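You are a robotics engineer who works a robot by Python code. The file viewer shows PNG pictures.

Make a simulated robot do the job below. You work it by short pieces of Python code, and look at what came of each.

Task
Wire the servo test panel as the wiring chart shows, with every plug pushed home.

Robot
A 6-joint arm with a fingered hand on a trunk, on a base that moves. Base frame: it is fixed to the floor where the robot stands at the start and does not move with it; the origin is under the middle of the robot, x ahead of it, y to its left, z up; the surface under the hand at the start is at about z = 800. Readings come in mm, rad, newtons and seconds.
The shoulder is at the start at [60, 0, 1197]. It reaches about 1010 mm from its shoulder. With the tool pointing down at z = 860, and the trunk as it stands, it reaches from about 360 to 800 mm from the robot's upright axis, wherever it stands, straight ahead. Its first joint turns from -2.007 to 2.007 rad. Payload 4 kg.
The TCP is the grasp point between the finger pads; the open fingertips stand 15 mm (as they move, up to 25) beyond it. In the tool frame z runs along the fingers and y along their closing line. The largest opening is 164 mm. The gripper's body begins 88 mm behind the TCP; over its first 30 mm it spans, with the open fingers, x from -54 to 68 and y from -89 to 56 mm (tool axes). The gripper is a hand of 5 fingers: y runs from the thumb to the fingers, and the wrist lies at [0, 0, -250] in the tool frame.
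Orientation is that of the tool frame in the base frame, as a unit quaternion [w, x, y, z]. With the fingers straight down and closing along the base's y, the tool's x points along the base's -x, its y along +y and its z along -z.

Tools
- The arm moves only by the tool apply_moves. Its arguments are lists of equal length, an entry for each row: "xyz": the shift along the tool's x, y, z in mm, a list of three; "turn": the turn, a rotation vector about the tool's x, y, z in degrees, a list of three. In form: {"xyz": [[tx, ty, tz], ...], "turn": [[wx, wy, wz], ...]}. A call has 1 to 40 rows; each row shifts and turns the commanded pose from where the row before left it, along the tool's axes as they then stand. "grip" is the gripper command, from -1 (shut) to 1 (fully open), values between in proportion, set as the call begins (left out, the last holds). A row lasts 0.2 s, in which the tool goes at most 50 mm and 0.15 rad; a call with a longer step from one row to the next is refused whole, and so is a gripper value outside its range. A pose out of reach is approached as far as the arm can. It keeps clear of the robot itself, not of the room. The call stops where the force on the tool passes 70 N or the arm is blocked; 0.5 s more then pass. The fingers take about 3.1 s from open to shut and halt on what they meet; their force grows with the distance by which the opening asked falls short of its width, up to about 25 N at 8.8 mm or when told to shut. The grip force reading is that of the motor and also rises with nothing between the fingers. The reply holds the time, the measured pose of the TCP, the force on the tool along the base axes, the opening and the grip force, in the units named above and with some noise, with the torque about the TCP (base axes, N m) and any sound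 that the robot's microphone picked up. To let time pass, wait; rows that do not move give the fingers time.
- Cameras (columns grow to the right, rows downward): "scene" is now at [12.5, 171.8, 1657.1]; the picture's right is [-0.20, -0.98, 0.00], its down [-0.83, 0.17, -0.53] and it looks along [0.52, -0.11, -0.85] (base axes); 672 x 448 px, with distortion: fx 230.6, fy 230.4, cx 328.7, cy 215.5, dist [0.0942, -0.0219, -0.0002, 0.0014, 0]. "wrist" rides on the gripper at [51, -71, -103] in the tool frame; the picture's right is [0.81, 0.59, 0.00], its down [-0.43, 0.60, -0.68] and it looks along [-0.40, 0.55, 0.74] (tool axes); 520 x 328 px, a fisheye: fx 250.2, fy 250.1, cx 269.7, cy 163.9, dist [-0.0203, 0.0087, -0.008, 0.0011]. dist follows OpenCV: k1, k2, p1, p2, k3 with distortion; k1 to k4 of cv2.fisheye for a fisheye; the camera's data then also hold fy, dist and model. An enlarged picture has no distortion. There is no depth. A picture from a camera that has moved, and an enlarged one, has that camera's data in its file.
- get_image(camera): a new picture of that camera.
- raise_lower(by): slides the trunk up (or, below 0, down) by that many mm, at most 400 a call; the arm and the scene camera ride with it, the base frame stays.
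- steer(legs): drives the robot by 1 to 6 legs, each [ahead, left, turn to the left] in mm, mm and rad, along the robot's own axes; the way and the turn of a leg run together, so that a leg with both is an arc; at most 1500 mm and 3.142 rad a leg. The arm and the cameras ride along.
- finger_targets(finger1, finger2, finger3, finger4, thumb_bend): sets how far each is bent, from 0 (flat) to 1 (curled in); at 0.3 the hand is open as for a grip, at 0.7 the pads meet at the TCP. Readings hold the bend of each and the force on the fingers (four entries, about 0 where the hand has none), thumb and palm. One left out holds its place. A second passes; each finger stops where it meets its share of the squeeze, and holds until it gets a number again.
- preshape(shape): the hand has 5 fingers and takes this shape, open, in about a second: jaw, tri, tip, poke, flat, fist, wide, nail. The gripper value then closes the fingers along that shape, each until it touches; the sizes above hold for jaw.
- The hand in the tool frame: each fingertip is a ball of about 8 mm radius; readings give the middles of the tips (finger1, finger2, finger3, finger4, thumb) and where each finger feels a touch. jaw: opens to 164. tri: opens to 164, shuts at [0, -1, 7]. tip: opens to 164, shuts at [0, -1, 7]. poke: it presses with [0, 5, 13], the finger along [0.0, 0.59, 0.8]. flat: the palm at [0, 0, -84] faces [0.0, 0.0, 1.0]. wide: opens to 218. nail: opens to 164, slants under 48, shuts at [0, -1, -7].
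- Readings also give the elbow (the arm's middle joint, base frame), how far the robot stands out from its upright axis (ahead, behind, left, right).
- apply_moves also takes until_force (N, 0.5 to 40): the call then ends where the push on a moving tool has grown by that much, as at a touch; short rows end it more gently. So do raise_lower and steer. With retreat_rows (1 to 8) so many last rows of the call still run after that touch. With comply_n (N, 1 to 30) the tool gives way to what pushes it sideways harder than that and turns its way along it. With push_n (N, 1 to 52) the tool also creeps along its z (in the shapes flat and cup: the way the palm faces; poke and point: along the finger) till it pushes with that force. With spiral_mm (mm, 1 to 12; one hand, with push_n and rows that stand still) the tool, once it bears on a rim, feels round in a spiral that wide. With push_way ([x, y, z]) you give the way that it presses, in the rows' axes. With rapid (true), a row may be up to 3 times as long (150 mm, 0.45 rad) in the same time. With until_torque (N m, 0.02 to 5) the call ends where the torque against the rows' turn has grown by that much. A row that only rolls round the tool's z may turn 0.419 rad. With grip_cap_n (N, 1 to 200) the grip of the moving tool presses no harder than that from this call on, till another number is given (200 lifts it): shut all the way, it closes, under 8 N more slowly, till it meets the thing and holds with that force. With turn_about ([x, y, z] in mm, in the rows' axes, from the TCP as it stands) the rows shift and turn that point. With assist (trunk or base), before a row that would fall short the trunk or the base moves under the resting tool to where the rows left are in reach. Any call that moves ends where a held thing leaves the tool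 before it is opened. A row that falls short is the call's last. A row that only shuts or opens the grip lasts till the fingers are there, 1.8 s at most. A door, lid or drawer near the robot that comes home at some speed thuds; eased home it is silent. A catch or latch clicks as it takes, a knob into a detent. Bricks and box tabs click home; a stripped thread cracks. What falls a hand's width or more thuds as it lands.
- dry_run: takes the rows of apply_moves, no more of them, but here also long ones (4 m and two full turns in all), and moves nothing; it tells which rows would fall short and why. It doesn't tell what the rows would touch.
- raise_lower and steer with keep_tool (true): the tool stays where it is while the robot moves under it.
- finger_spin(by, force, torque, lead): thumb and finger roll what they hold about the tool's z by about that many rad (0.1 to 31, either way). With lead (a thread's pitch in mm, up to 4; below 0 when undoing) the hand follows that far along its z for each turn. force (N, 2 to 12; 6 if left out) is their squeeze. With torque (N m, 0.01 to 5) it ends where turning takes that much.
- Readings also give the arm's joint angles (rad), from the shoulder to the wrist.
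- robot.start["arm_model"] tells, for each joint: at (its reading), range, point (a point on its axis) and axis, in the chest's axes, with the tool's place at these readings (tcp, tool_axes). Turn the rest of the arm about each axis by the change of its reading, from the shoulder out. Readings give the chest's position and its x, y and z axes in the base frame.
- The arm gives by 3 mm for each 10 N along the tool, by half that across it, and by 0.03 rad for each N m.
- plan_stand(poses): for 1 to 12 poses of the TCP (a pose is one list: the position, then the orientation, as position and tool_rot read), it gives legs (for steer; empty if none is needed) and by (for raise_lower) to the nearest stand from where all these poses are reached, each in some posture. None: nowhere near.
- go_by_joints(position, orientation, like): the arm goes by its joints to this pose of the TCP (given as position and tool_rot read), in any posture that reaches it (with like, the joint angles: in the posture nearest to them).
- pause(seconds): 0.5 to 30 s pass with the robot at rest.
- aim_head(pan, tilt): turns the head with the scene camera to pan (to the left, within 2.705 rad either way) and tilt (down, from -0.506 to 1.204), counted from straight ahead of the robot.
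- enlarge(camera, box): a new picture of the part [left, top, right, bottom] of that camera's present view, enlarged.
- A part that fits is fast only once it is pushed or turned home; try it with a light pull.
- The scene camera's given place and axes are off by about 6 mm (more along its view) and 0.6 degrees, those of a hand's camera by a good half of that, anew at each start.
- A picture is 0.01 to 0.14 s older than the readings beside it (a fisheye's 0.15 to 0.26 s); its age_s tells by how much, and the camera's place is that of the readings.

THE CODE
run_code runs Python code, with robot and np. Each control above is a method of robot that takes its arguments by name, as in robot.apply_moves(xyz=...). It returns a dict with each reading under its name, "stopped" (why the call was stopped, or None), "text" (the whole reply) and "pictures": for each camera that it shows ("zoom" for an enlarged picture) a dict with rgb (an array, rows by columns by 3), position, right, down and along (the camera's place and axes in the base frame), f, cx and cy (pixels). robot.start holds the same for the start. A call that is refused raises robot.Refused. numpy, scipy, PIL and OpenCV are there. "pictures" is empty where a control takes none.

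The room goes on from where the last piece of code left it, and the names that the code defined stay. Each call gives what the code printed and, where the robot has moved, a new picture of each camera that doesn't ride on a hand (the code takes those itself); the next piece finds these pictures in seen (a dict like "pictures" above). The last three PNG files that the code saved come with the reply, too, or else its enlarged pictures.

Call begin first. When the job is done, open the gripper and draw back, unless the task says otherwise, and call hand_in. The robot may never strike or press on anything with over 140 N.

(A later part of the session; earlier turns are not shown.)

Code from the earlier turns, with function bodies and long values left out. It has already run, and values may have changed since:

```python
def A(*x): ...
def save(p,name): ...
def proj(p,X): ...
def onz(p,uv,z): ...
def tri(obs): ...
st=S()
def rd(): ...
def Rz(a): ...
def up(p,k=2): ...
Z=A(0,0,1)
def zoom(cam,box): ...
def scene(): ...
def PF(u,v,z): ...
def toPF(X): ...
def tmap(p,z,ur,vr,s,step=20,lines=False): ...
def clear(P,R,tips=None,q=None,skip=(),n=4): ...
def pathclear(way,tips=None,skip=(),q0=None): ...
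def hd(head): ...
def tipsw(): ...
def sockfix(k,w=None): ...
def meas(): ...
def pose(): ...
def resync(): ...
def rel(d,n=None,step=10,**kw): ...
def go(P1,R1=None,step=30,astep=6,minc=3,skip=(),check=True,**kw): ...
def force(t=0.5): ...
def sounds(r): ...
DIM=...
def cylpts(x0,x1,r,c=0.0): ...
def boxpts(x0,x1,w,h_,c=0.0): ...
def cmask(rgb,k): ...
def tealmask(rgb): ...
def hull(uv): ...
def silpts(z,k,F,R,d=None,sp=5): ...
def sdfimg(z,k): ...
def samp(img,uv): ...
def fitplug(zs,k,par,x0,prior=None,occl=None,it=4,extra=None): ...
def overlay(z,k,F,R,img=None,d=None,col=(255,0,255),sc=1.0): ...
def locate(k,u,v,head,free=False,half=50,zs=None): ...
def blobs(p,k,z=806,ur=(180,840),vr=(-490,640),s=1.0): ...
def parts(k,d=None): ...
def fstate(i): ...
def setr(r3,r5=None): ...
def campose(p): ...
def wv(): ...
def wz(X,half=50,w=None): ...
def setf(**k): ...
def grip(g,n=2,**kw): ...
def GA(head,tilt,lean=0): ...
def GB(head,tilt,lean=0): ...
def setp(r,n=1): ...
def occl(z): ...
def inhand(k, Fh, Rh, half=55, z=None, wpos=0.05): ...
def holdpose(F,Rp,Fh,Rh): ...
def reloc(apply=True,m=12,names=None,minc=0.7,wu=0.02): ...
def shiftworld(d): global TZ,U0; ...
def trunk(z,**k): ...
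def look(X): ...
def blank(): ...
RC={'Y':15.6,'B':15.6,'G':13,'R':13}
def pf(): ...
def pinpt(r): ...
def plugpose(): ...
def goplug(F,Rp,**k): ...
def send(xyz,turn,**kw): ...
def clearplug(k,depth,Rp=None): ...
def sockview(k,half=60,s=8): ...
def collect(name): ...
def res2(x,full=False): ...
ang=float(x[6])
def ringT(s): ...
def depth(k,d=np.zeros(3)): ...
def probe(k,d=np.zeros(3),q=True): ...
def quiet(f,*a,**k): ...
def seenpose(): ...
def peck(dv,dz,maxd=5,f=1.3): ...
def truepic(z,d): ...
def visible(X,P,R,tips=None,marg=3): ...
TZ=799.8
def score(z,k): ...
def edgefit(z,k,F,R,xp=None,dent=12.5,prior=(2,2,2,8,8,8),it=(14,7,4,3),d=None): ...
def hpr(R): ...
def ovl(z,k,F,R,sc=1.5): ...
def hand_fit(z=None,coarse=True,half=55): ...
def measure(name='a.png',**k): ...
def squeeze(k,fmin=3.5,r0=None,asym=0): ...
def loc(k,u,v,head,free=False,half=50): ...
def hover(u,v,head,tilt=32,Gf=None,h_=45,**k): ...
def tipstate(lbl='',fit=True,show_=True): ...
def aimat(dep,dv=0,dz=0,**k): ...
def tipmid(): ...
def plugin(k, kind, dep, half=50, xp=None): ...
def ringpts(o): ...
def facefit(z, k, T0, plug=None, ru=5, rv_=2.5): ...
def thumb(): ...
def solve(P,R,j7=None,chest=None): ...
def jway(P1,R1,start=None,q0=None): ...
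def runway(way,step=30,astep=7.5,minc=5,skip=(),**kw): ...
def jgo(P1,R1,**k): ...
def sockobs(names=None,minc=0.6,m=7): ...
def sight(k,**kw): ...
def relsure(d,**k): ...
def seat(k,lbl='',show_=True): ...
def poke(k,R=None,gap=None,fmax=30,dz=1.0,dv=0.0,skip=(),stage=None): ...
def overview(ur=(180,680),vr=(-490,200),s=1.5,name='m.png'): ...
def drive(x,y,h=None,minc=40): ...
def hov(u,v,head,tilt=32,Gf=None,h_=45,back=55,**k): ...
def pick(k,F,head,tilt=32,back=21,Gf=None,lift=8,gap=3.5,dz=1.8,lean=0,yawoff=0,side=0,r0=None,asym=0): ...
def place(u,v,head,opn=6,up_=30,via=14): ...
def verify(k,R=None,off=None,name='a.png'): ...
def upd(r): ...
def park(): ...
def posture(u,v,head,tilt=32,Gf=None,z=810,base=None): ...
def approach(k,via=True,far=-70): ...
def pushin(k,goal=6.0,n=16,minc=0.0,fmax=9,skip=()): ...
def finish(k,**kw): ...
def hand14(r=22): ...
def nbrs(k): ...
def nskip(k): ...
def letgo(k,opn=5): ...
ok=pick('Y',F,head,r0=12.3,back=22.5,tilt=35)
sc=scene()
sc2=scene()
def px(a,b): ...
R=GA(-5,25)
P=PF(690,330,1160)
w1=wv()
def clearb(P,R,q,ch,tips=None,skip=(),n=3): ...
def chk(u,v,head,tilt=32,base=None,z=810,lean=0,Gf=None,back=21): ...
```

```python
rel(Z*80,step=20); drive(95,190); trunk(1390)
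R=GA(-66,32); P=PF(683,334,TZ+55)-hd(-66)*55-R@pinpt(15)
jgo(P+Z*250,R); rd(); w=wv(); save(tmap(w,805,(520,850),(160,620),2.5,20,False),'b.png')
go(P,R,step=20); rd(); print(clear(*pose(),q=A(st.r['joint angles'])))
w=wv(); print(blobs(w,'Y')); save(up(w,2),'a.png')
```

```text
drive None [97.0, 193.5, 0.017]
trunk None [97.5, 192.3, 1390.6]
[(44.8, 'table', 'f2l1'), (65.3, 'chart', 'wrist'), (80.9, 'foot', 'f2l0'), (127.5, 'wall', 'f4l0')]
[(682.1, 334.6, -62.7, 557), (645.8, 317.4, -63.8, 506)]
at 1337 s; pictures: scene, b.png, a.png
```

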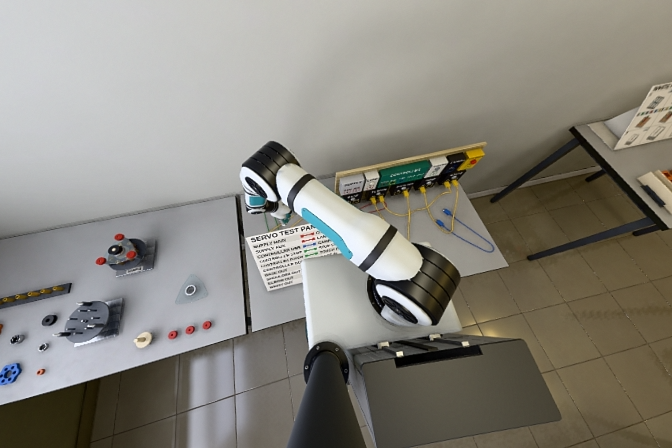

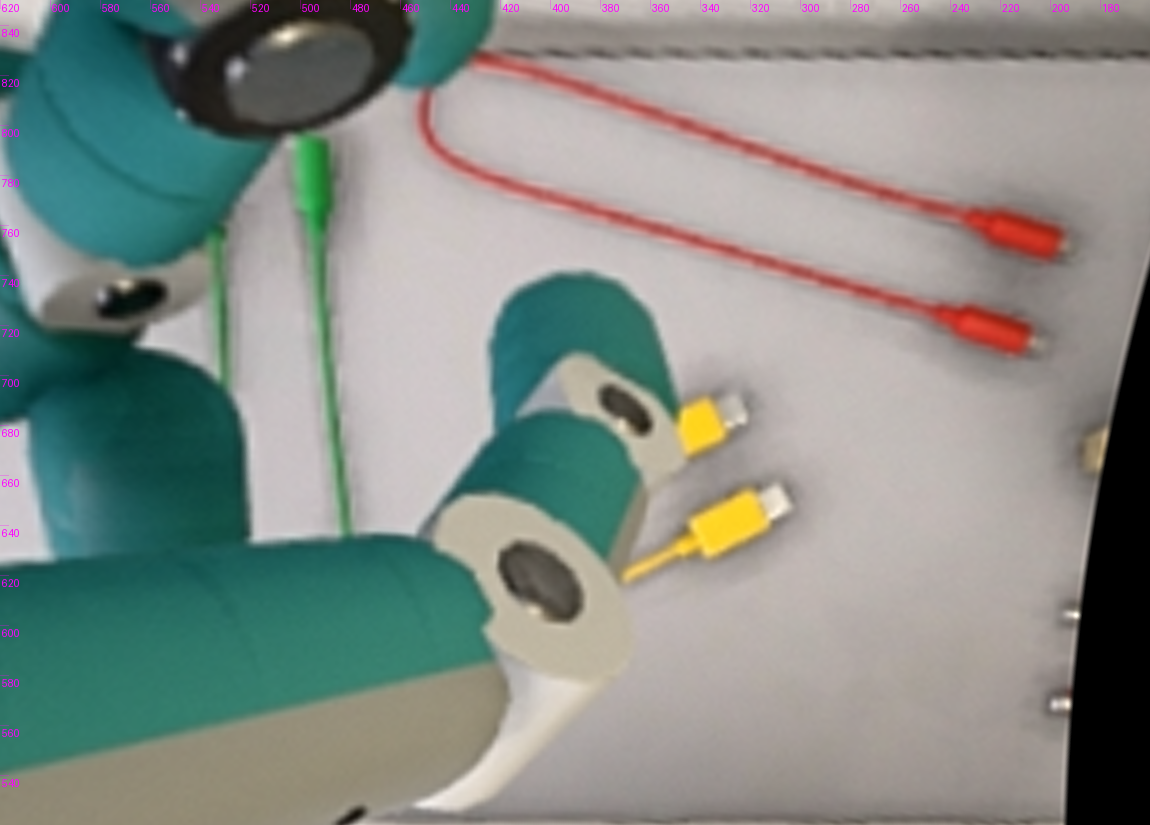

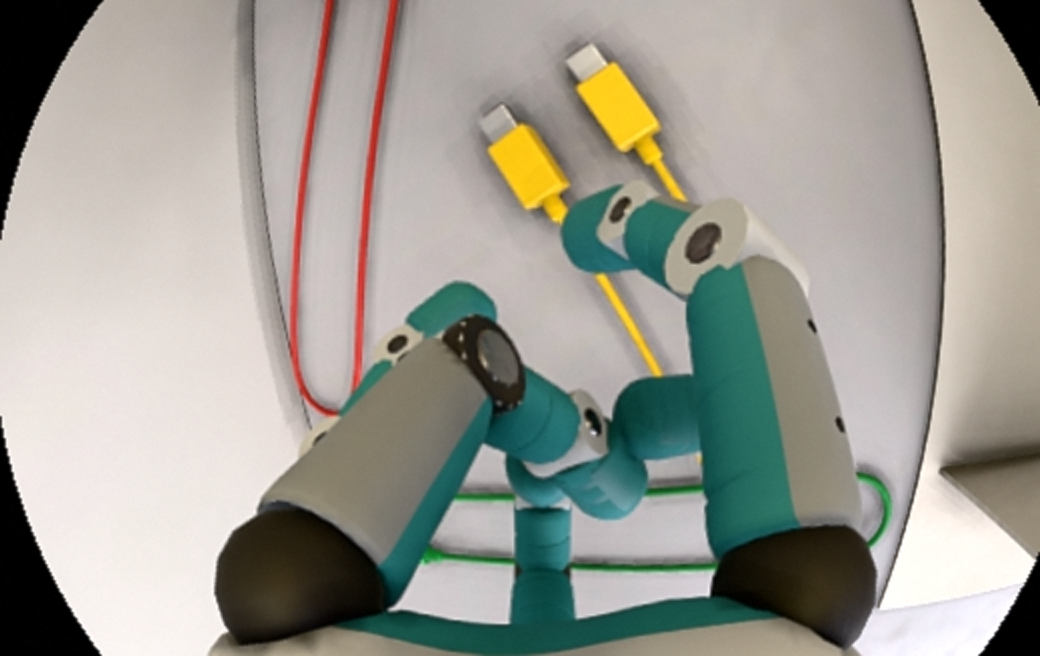

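```python
F,head,im=loc('Y',682.1,334.6,-63); save(im,'a.png')
for t in (10,20,30): print(t,chk(682,334.6,head,tilt=t,Gf=GB))
R=GB(head,20); P=F-hd(head)*21+Z*3.5-R@pinpt(15)
print(visible(F-hd(head)*10,P,R))
for (u,v,z,h_) in [(670,340,1100,-64),(660,330,1400,-64),(575,230,1400,-70),(555,80,1400,-90),(505,0,1400,-90)]:
    print(chk(u,v,h_,20,z=z,Gf=GB))
```

```text
loc [682.08 334.2  804.36] [-63.77  -0.     0.33] 284 0.02
10 (1.01, array([-0.51,  1.35,  0.  ,  1.45, -0.49,  0.38,  1.99]), [(0.6, 'table', 'f4l2'), (89.6, 'board', 'f3l0'), (90.6, 'wall', 'f2l0')])
20 (0.64, array([-0.59,  1.38,  0.  ,  1.43, -0.8 ,  0.49,  2.36]), [(0.1, 'table', 'f4l2'), (90.5, 'chart', 'forearm'), (95.5, 'wall', 'f2l0')])
30 (0.45, array([-0.67,  1.43,  0.  ,  1.36, -0.95,  0.65,  2.56]), [(-0.3, 'table', 'f4l2'), (68.5, 'chart', 'forearm'), (95.7, 'foot', 'f4l0')])
(7.6, (274, 143))
(0.68, array([-0.61,  0.66,  0.  ,  1.85, -0.53,  0.73,  2.06]), [(107.5, 'wall', 'f2l0'), (133.8, 'chart', 'f4l0'), (147.6, 'board', 'f3l1')])
(0.11, array([-0.6 ,  0.19,  0.  ,  1.69, -0.36,  1.3 ,  1.74]), [(117.5, 'wall', 'f2l0'), (359.9, 'chart', 'f4l2'), (367.8, 'board', 'f4l2')])
(0.16, array([-0.49, -0.11,  0.  ,  2.03, -0.37,  1.26,  1.74]), [(203.0, 'wall', 'f2l0'), (333.5, 'chart', 'f4l2'), (348.5, 'board', 'f1l2')])
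(0.16, array([-0.11, -0.15,  0.  ,  2.07, -0.37,  1.25,  1.72]), [(212.6, 'wall', 'cam'), (332.8, 'chart', 'f4l2'), (343.0, 'board', 'f1l2')])
(0.04, array([ 0.13, -0.27,  0.  ,  2.19, -0.37,  1.18,  1.49]), [(262.6, 'wall', 'cam'), (345.4, 'chart', 'f4l2'), (357.9, 'board', 'f1l2')])
at 1337 s; pictures: a.png
```

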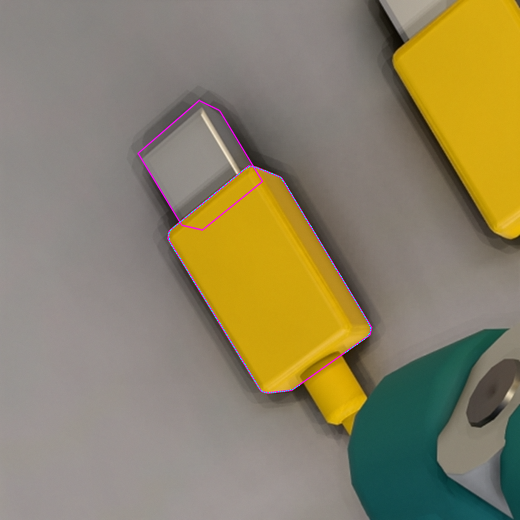

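```python
rel(Z*220,step=25); trunk(1455)
R=GB(head,15); P=F-hd(head)*30+Z*50-R@pinpt(15)
jgo(P+Z*230,R); go(P,R,step=20); rd(); w=wv(); save(up(w,2),'b.png')
F,head,im=loc('Y',*toPF(F)[:2],head); save(im,'a.png')
for (u,v,z,h_) in [(682,334,810,-64),(660,330,1350,-64),(575,230,1350,-70),(555,80,1350,-90),(505,0,1350,-90)]:
    print(chk(u,v,h_,15,z=z,Gf=GB))
```

```text
trunk None [98.1, 191.5, 1452.8]
loc [680.91 333.66 805.09] [-63.57   0.01  -0.14] 228 0.022
(0.79, array([-0.55,  1.53,  0.  ,  1.27, -0.67,  0.43,  2.21]), [(0.4, 'table', 'f4l2'), (93.0, 'wall', 'f2l0'), (93.9, 'board', 'f3l0')])
(0.37, array([-0.56,  0.29,  0.  ,  1.83, -0.3 ,  1.04,  1.75]), [(115.0, 'wall', 'f2l0'), (315.3, 'chart', 'f4l2'), (323.5, 'board', 'f4l2')])
(0.33, array([-0.43,  0.01,  0.  ,  2.18, -0.32,  0.97,  1.75]), [(201.0, 'wall', 'f2l0'), (285.0, 'chart', 'f4l2'), (301.1, 'board', 'f1l2')])
(0.29, array([-0.06, -0.03,  0.  ,  2.23, -0.32,  0.95,  1.73]), [(212.6, 'wall', 'cam'), (284.1, 'chart', 'f4l2'), (294.7, 'board', 'f1l2')])
(0.18, array([ 0.18, -0.13,  0.  ,  2.34, -0.32,  0.89,  1.5 ]), [(262.6, 'wall', 'cam'), (298.7, 'chart', 'f4l2'), (311.9, 'board', 'f1l2')])
at 1350 s; pictures: scene, b.png, a.png
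```

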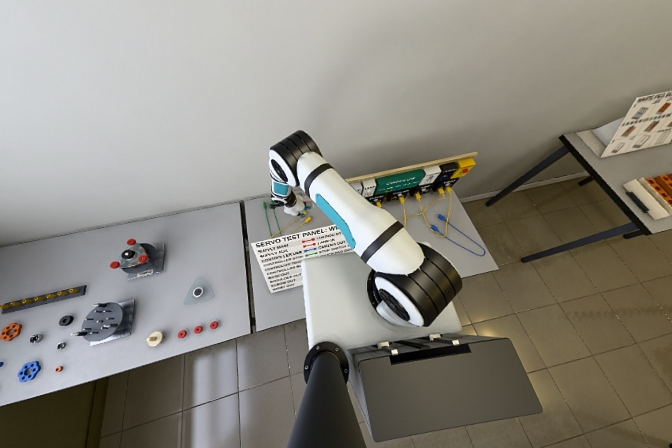

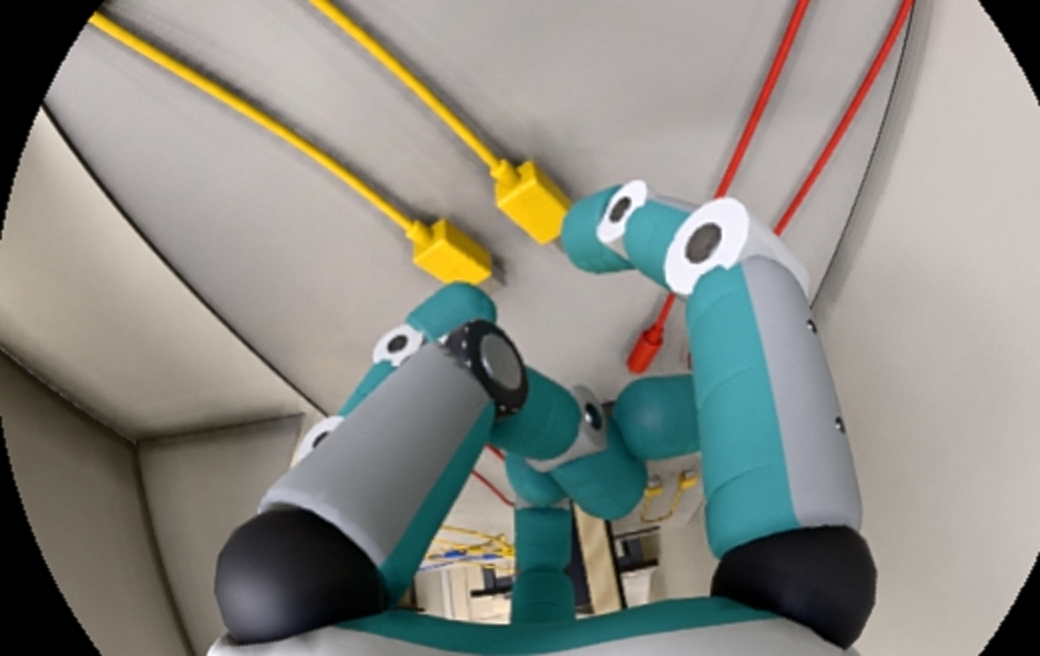

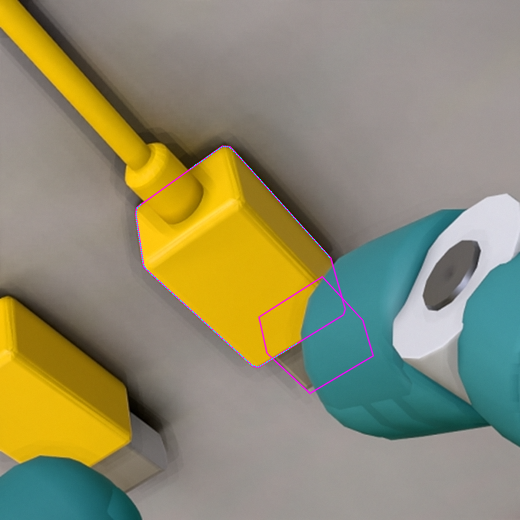

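```python
ok=pick('Y',F,head,tilt=15,back=18,Gf=GB,r0=12.3,dz=1.4); print(ok)
if ok:
    rel(Z*40,step=8); rd(); measure('b.png')
```

```text
touch z [809.  809.5] (0.0, 0.5) squeeze r=12.3 Traceback (most recent call last):
  File "code125", line 1, in <module>
    ok=pick('Y',F,head,tilt=15,back=18,Gf=GB,r0=12.3,dz=1.4); print(ok)
TypeError: 'dict' object is not callable
at 1358 s; pictures: scene, 3159_zoom.png
```

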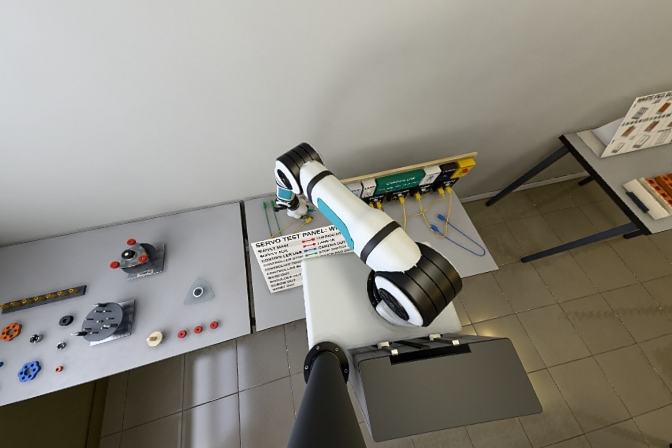

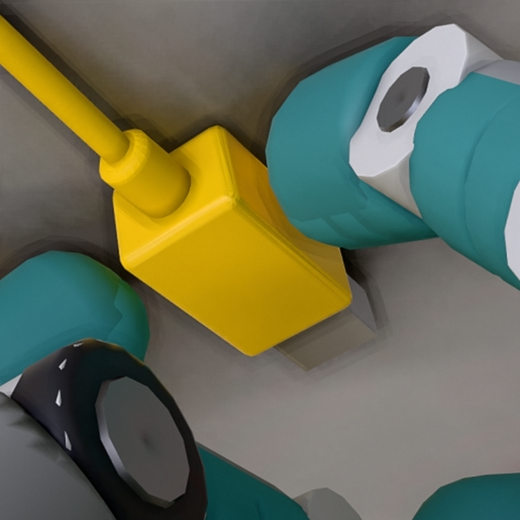

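```python
def fs(I=(3,5),pre=''):
    t=st.r.get('touch') or [None]*5
    print(pre,*[f"f{i}{fstate(i)} F={st.r['finger forces'][i-1]} t={t[i-1]}" for i in I],'ft',st.r['ft_force'])
fs((1,4)); k='Y'; back=18
P,R=pose(); st.k=k; st.Rh=R.T@Rz(ang+head); st.Fh=pinpt(RC[k])+st.Rh@A(back,0,0)+R.T@Z*(TZ+DIM[k]['H']/2-(P+R@pinpt(RC[k]))[2])
rel(Z*8,step=4); rd(); measure('a.png'); fs((1,4))
if min(pf())>3:
    rel(Z*40,step=8); rd(); measure('b.png')
```

```text
f1[13.92  0.53  8.  ] F=7.3 t=[7.8, -4.0, 8.1] f4[14.08 -1.    9.6 ] F=7.0 t=[-8.7, -4.4, 9.0] ft [1.3, 0.0, 3.7]
plug [679.9  332.56 811.22] hpr [-63.28   1.66   2.8 ] from pinch [19.22 -0.85 -6.38] n 99 0.013 F (6.6, 6.7)
 f1[14.51 -0.65  7.4 ] F=6.6 t=[8.2, -4.8, 8.6] f4[15.84  0.53  8.8 ] F=6.7 t=[-9.1, -5.7, 9.1] ft [-1.2, -0.1, 0.3]
plug [679.73 332.49 851.21] hpr [-63.49   1.19   2.58] from pinch [19.31 -0.82 -6.46] n 103 0.014 F (6.5, 6.6)
at 1361 s; pictures: scene, a.png, b.png
```

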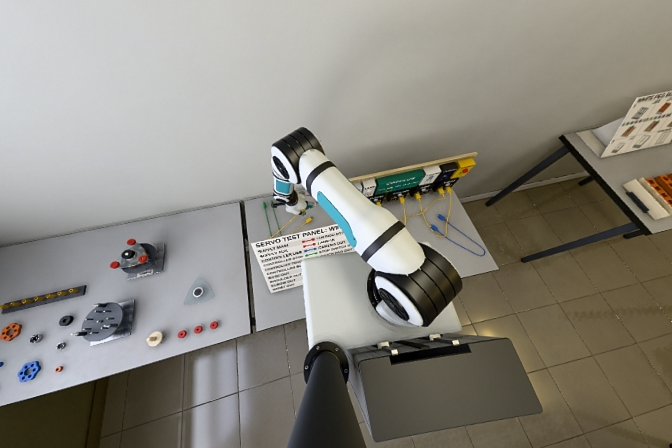

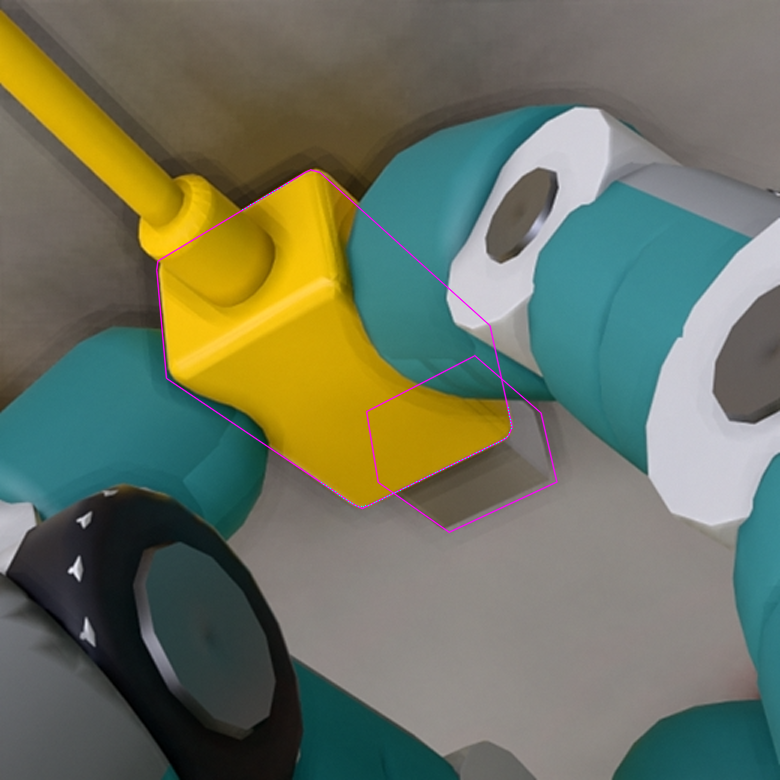

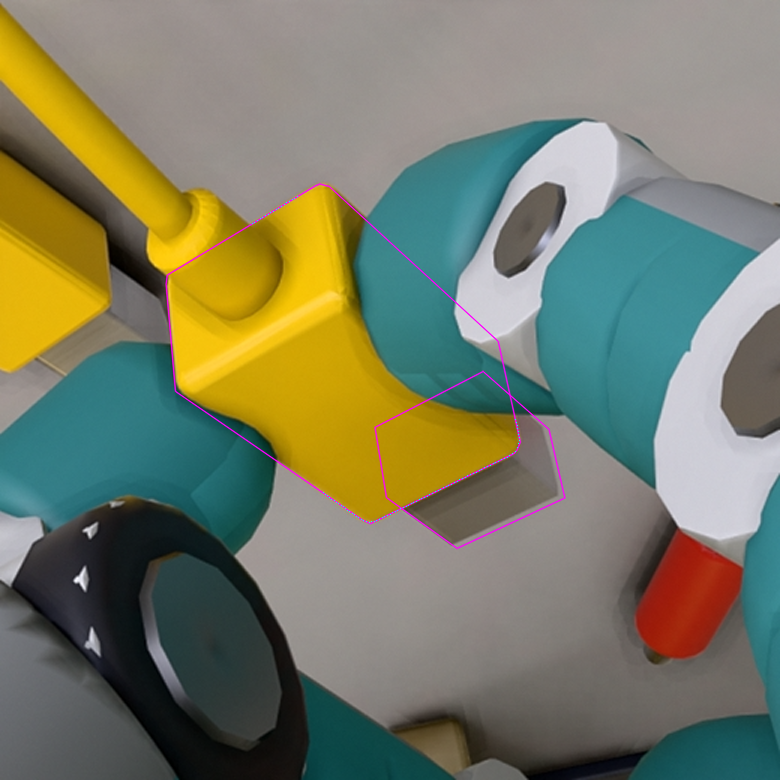

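```python
place(672,268,-75,opn=6,up_=45); rd()
F,head,im=loc('Y',672,268,-75); save(im,'a.png'); save(up(wv(),2),'b.png')
```

```text
loc [673.   269.38 805.32] [-73.6   -0.07   0.06] 297 0.025
at 1365 s; pictures: scene, a.png, b.png
```

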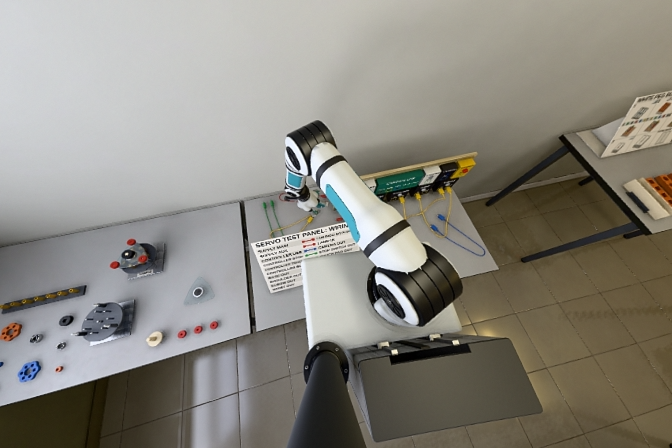

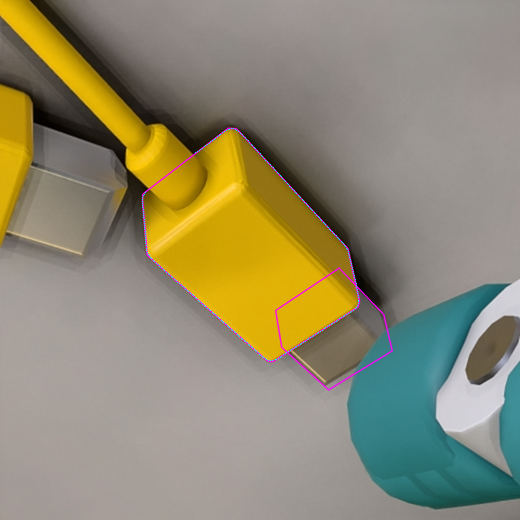

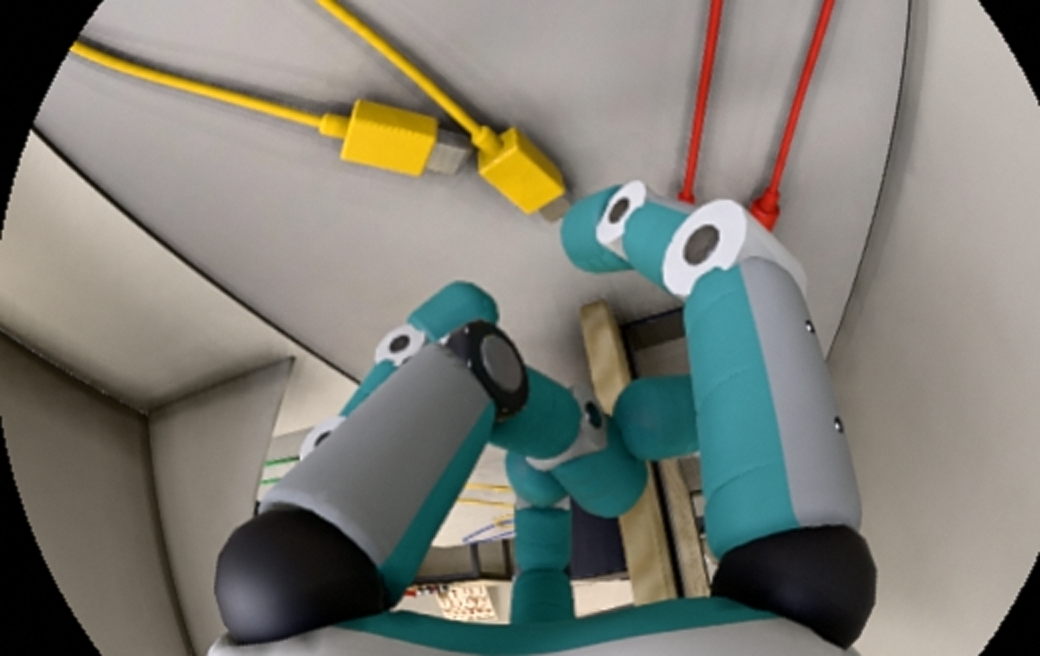

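```python
ok=pick('Y',F,head,tilt=10,back=16,Gf=GB,r0=12.3,dz=0.8); print(ok); save(st.z0['rgb'],'c.png')
if ok:
    rel(Z*40,step=8); rd(); measure('b.png')
```

```text
touch z [810.6 810.1] (0.0, 0.1) squeeze r=12.3  f1[13.67  0.66  9.5 ] F=7.6 t=[8.1, -4.1, 8.7] f4[14.52  0.02  9.5 ] F=7.3 t=[-9.6, -3.8, 9.0] ft [0.6, 1.4, 3.2]
plug [673.3  268.79 812.29] hpr [-71.17   0.41  -1.22] from pinch [14.99 -0.65 -3.73] n 124 0.02 F (6.3, 6.2)
 f1[14.73 -0.36  9.1 ] F=6.3 t=[8.5, -4.5, 9.6] f4[14.52  0.02  9.5 ] F=6.2 t=[-8.4, -4.2, 8.9] ft [0.1, -0.1, 0.1]
True
plug [673.25 269.22 852.46] hpr [-70.39   0.84  -0.68] from pinch [14.79 -0.69 -3.35] n 98 0.02 F (6.2, 6.3)
at 1376 s; pictures: scene, a.png, c.png, b.png
```

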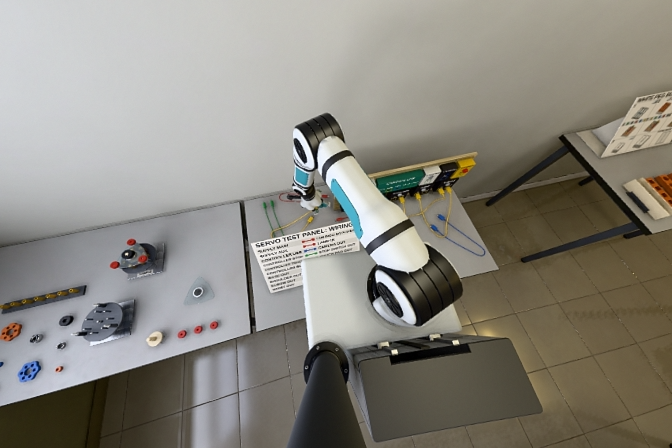

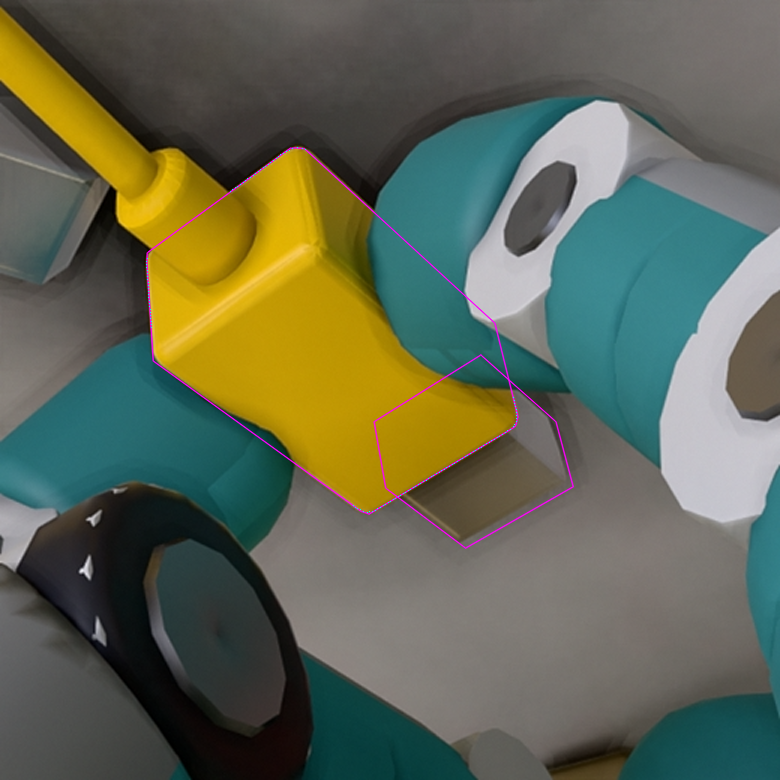

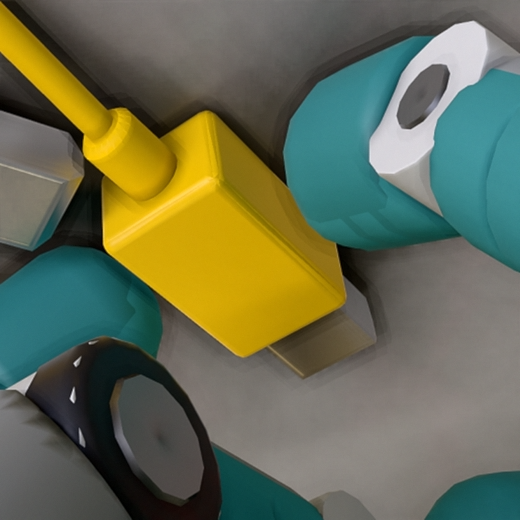

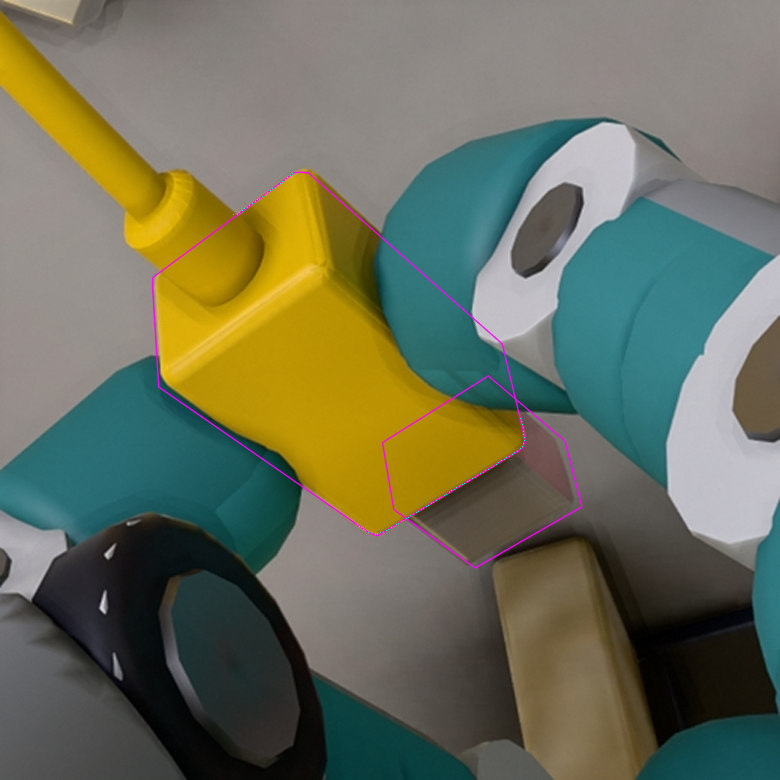

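```python
Rc=pose()[1]
go(PF(660,340,1080),Rc,step=20); measure('a.png')
if st.rel[2]>-5.5:
    go(PF(650,340,1350),Rc,step=20); measure('a.png')
sc=scene(); uv=proj(sc,PF(650,340,1080)); z=zoom('scene',[uv[0]-70,uv[1]-80,uv[0]+70,uv[1]+70]); save(z['rgb'],'b.png'); save(up(wv(),2),'c.png')
```

```text
plug [ 663.48  327.53 1066.31] hpr [-70.93  -3.2   -1.76] from pinch [15.46 -0.8  -4.62] n 97 0.015 F (6.2, 6.2)
plug [ 654.47  327.37 1336.44] hpr [-69.98  -4.01  -1.58] from pinch [15.26 -0.65 -4.84] n 97 0.023 F (6.2, 6.2)
at 1384 s; pictures: scene, a.png, b.png, c.png
```

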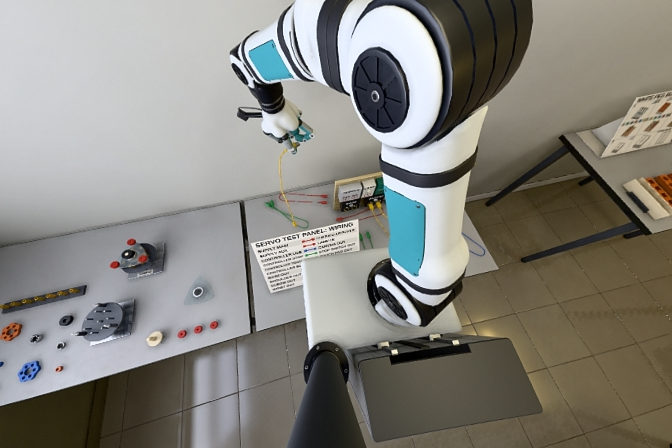

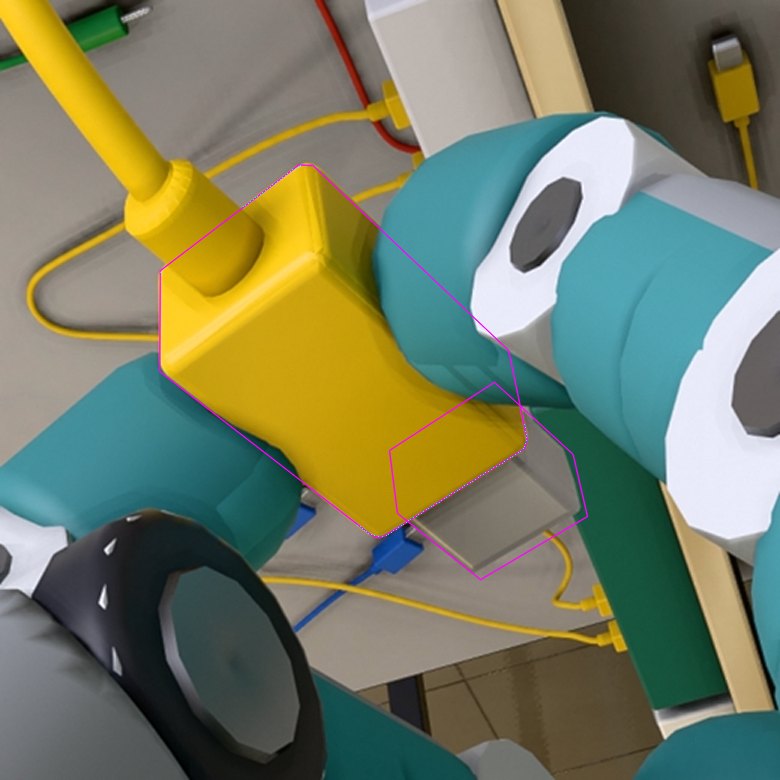

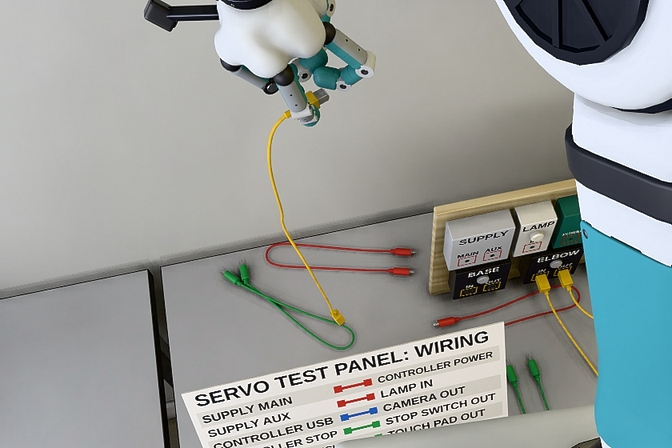

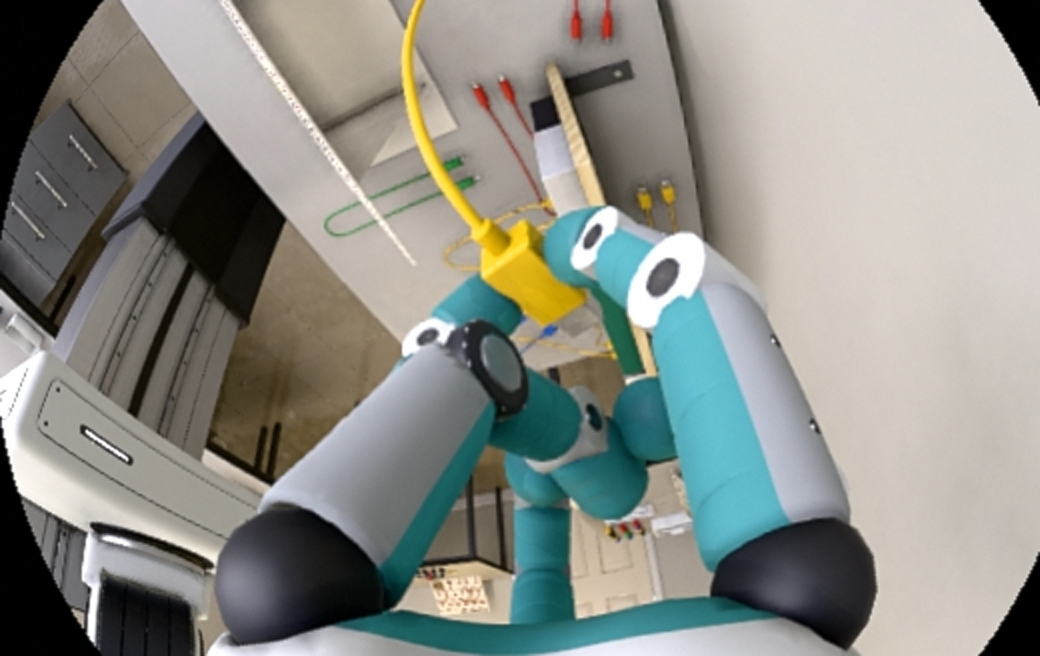

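```python
sc=scene(); z=zoom('scene',[275,205,315,235]); save(z['rgb'],'a.png'); z=zoom('scene',[250,185,340,245]); save(tmap(z,803,(560,850),(160,660),2.4,20),'b.png'); print(z['position'])
```

```text
[  98.4  367.5 1905.4]
at 1387 s; pictures: a.png, b.png
```

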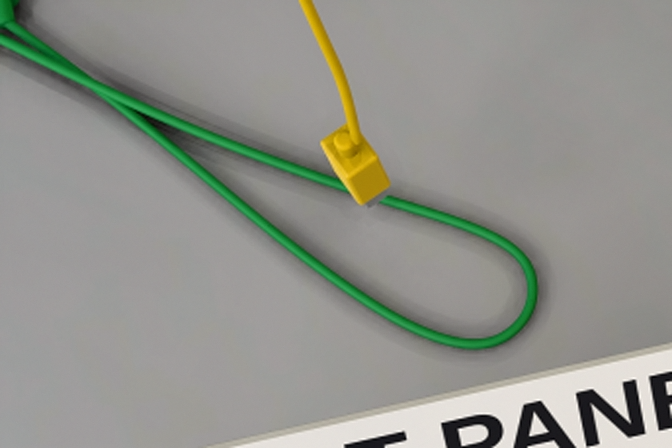

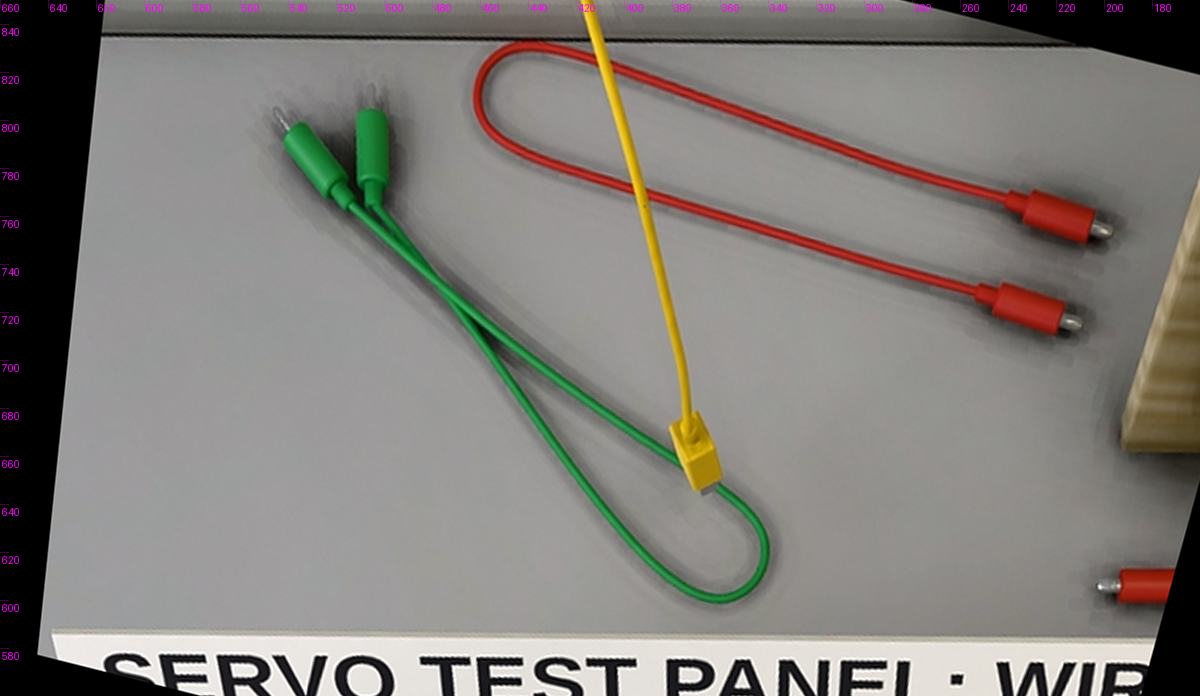

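```python
def gbpose(u,v,z,head,tilt=10):
    R=GB(head,tilt); return PF(u,v,z)-R@pinpt(15),R
way=[pose(),gbpose(590,270,1385,-85),gbpose(570,170,1385,-90),gbpose(565,60,1385,-100),gbpose(560,50,1385,-110)]
print(pathclear(way))
runway(way,step=18); measure('a.png'); print(st.r['joint angles'])
sc=scene(); uv=proj(sc,PF(560,60,900)); z=zoom('scene',[uv[0]-60,uv[1]-50,uv[0]+60,uv[1]+40]); save(z['rgb'],'b.png'); save(up(wv(),2),'c.png')
```

```text
{'q': array([ 0.13,  0.  ,  0.  ,  2.09, -0.19,  1.08,  1.8 ]), 'margin': 0.28, 'err': 0.0, 'dq': 0.07, 'clear': (131.2, 'wall', 'f2l0')}
plug [ 555.08   34.54 1380.08] hpr [-105.73   -5.65   -1.68] from pinch [14.96 -0.45 -4.5 ] n 130 0.018 F (6.2, 6.2)
[0.129, 0.0, 0.0, 2.091, -0.199, 1.084, 1.794]
at 1396 s; pictures: scene, a.png, b.png, c.png
```

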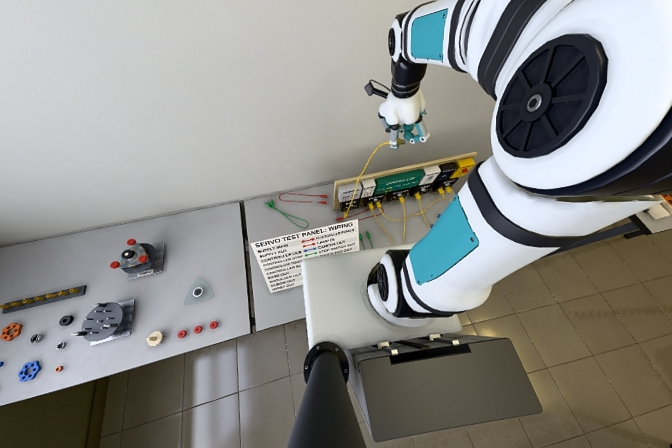

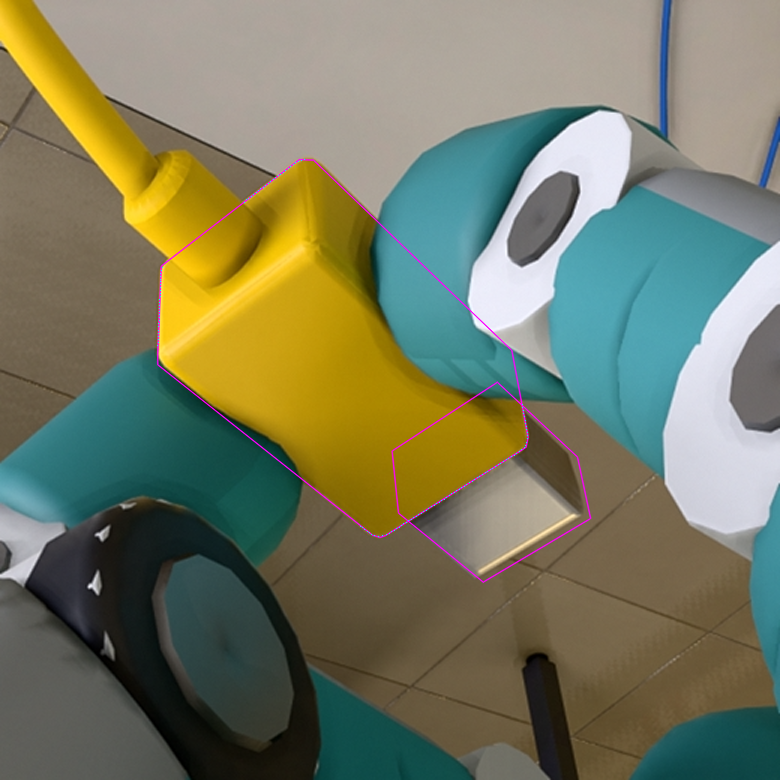

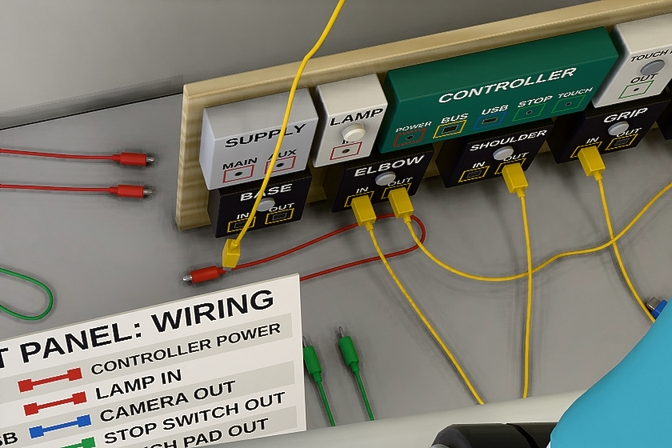

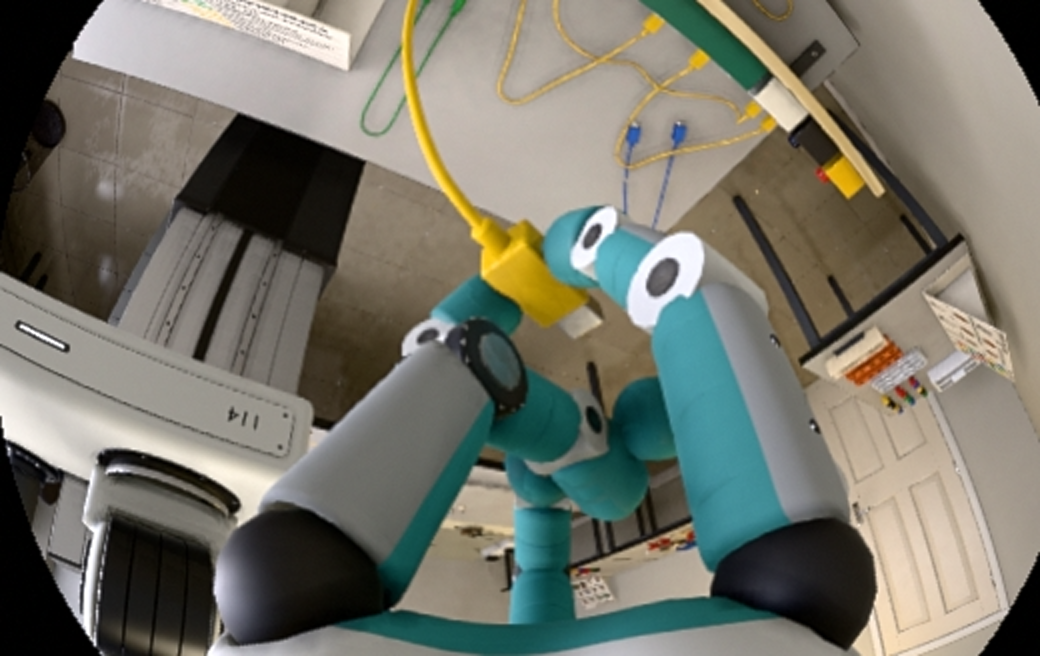

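```python
way=[pose(),gbpose(550,0,1385,-110),gbpose(520,-70,1385,-110)]
runway(way,step=15)
sc=scene(); uv=proj(sc,PF(520,20,900)); z1=zoom('scene',[uv[0]-60,uv[1]-50,uv[0]+60,uv[1]+40]); save(z1['rgb'],'b.png')
drive(-90,170); measure('a.png')
sc=scene(); uv=proj(sc,PF(340,0,900)); z2=zoom('scene',[uv[0]-75,uv[1]-60,uv[0]+75,uv[1]+50]); save(z2['rgb'],'c.png')
```

```text
drive None [-91.2, 164.9, 0.01]
plug [ 329.54  -89.9  1380.15] hpr [-105.05   -7.89   -2.05] from pinch [14.89 -0.41 -4.45] n 132 0.018 F (6.1, 6.1)
at 1406 s; pictures: scene, b.png, a.png, c.png
```

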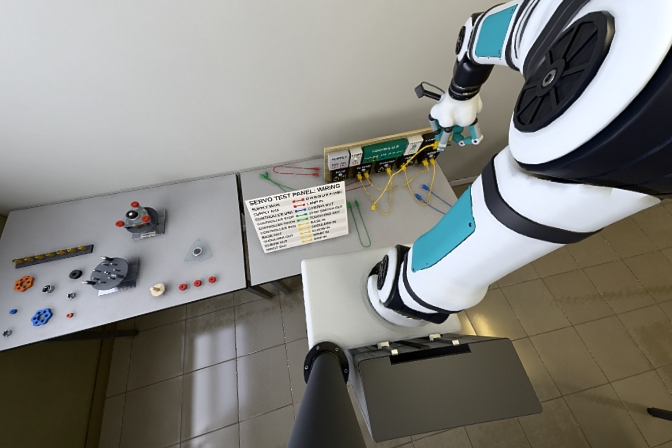

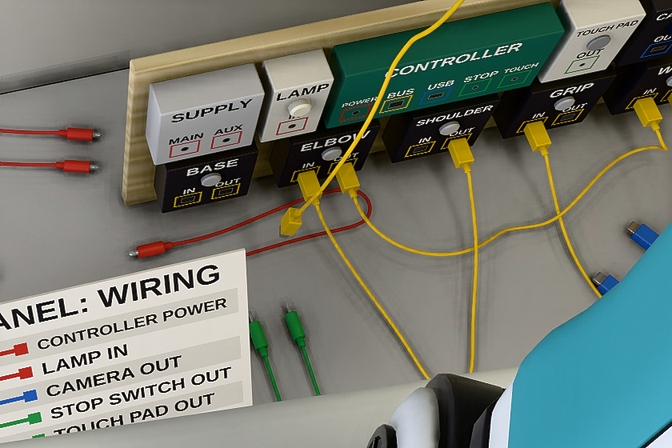

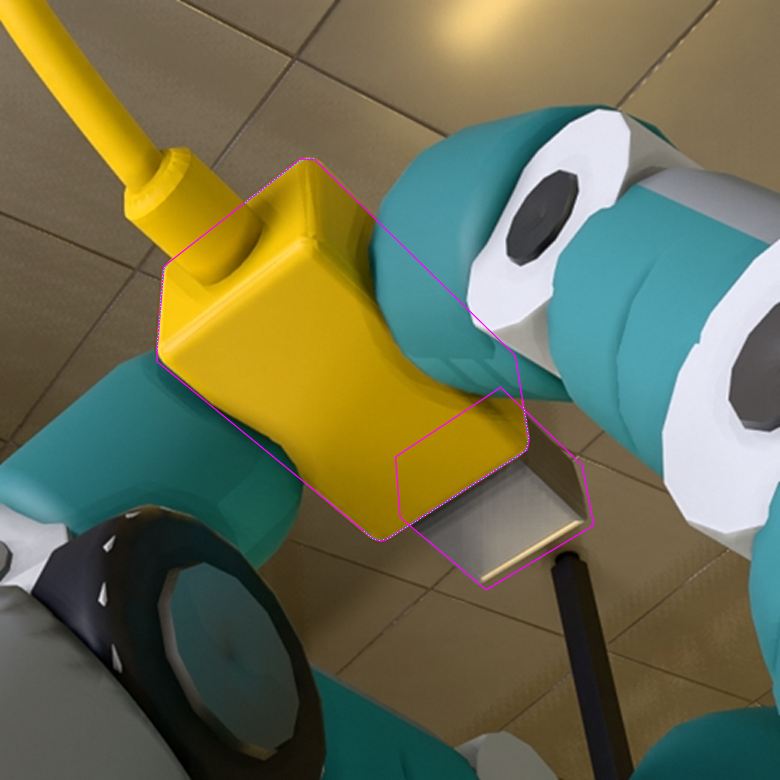

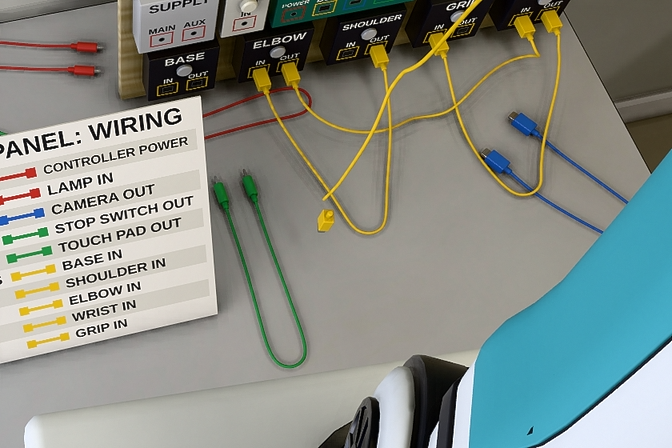

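```python
X=onz(z2,(325,220),870); print(toPF(X))
sc=scene(); uv=proj(sc,X); z3=zoom('scene',[uv[0]-18,uv[1]-14,uv[0]+18,uv[1]+10]); save(z3['rgb'],'a.png')
for zz in (830,870,910): print(zz,toPF(onz(z2,(324,233),zz)),toPF(onz(z1,(286,237),zz)))
```

```text
[389.62  -0.15 870.  ]
830 [389.6   -6.44 830.  ] [573.61  44.47 830.  ]
870 [373.17   6.77 870.  ] [557.27  55.95 870.  ]
910 [356.73  19.98 910.  ] [540.94  67.43 910.  ]
at 1409 s; pictures: a.png
```

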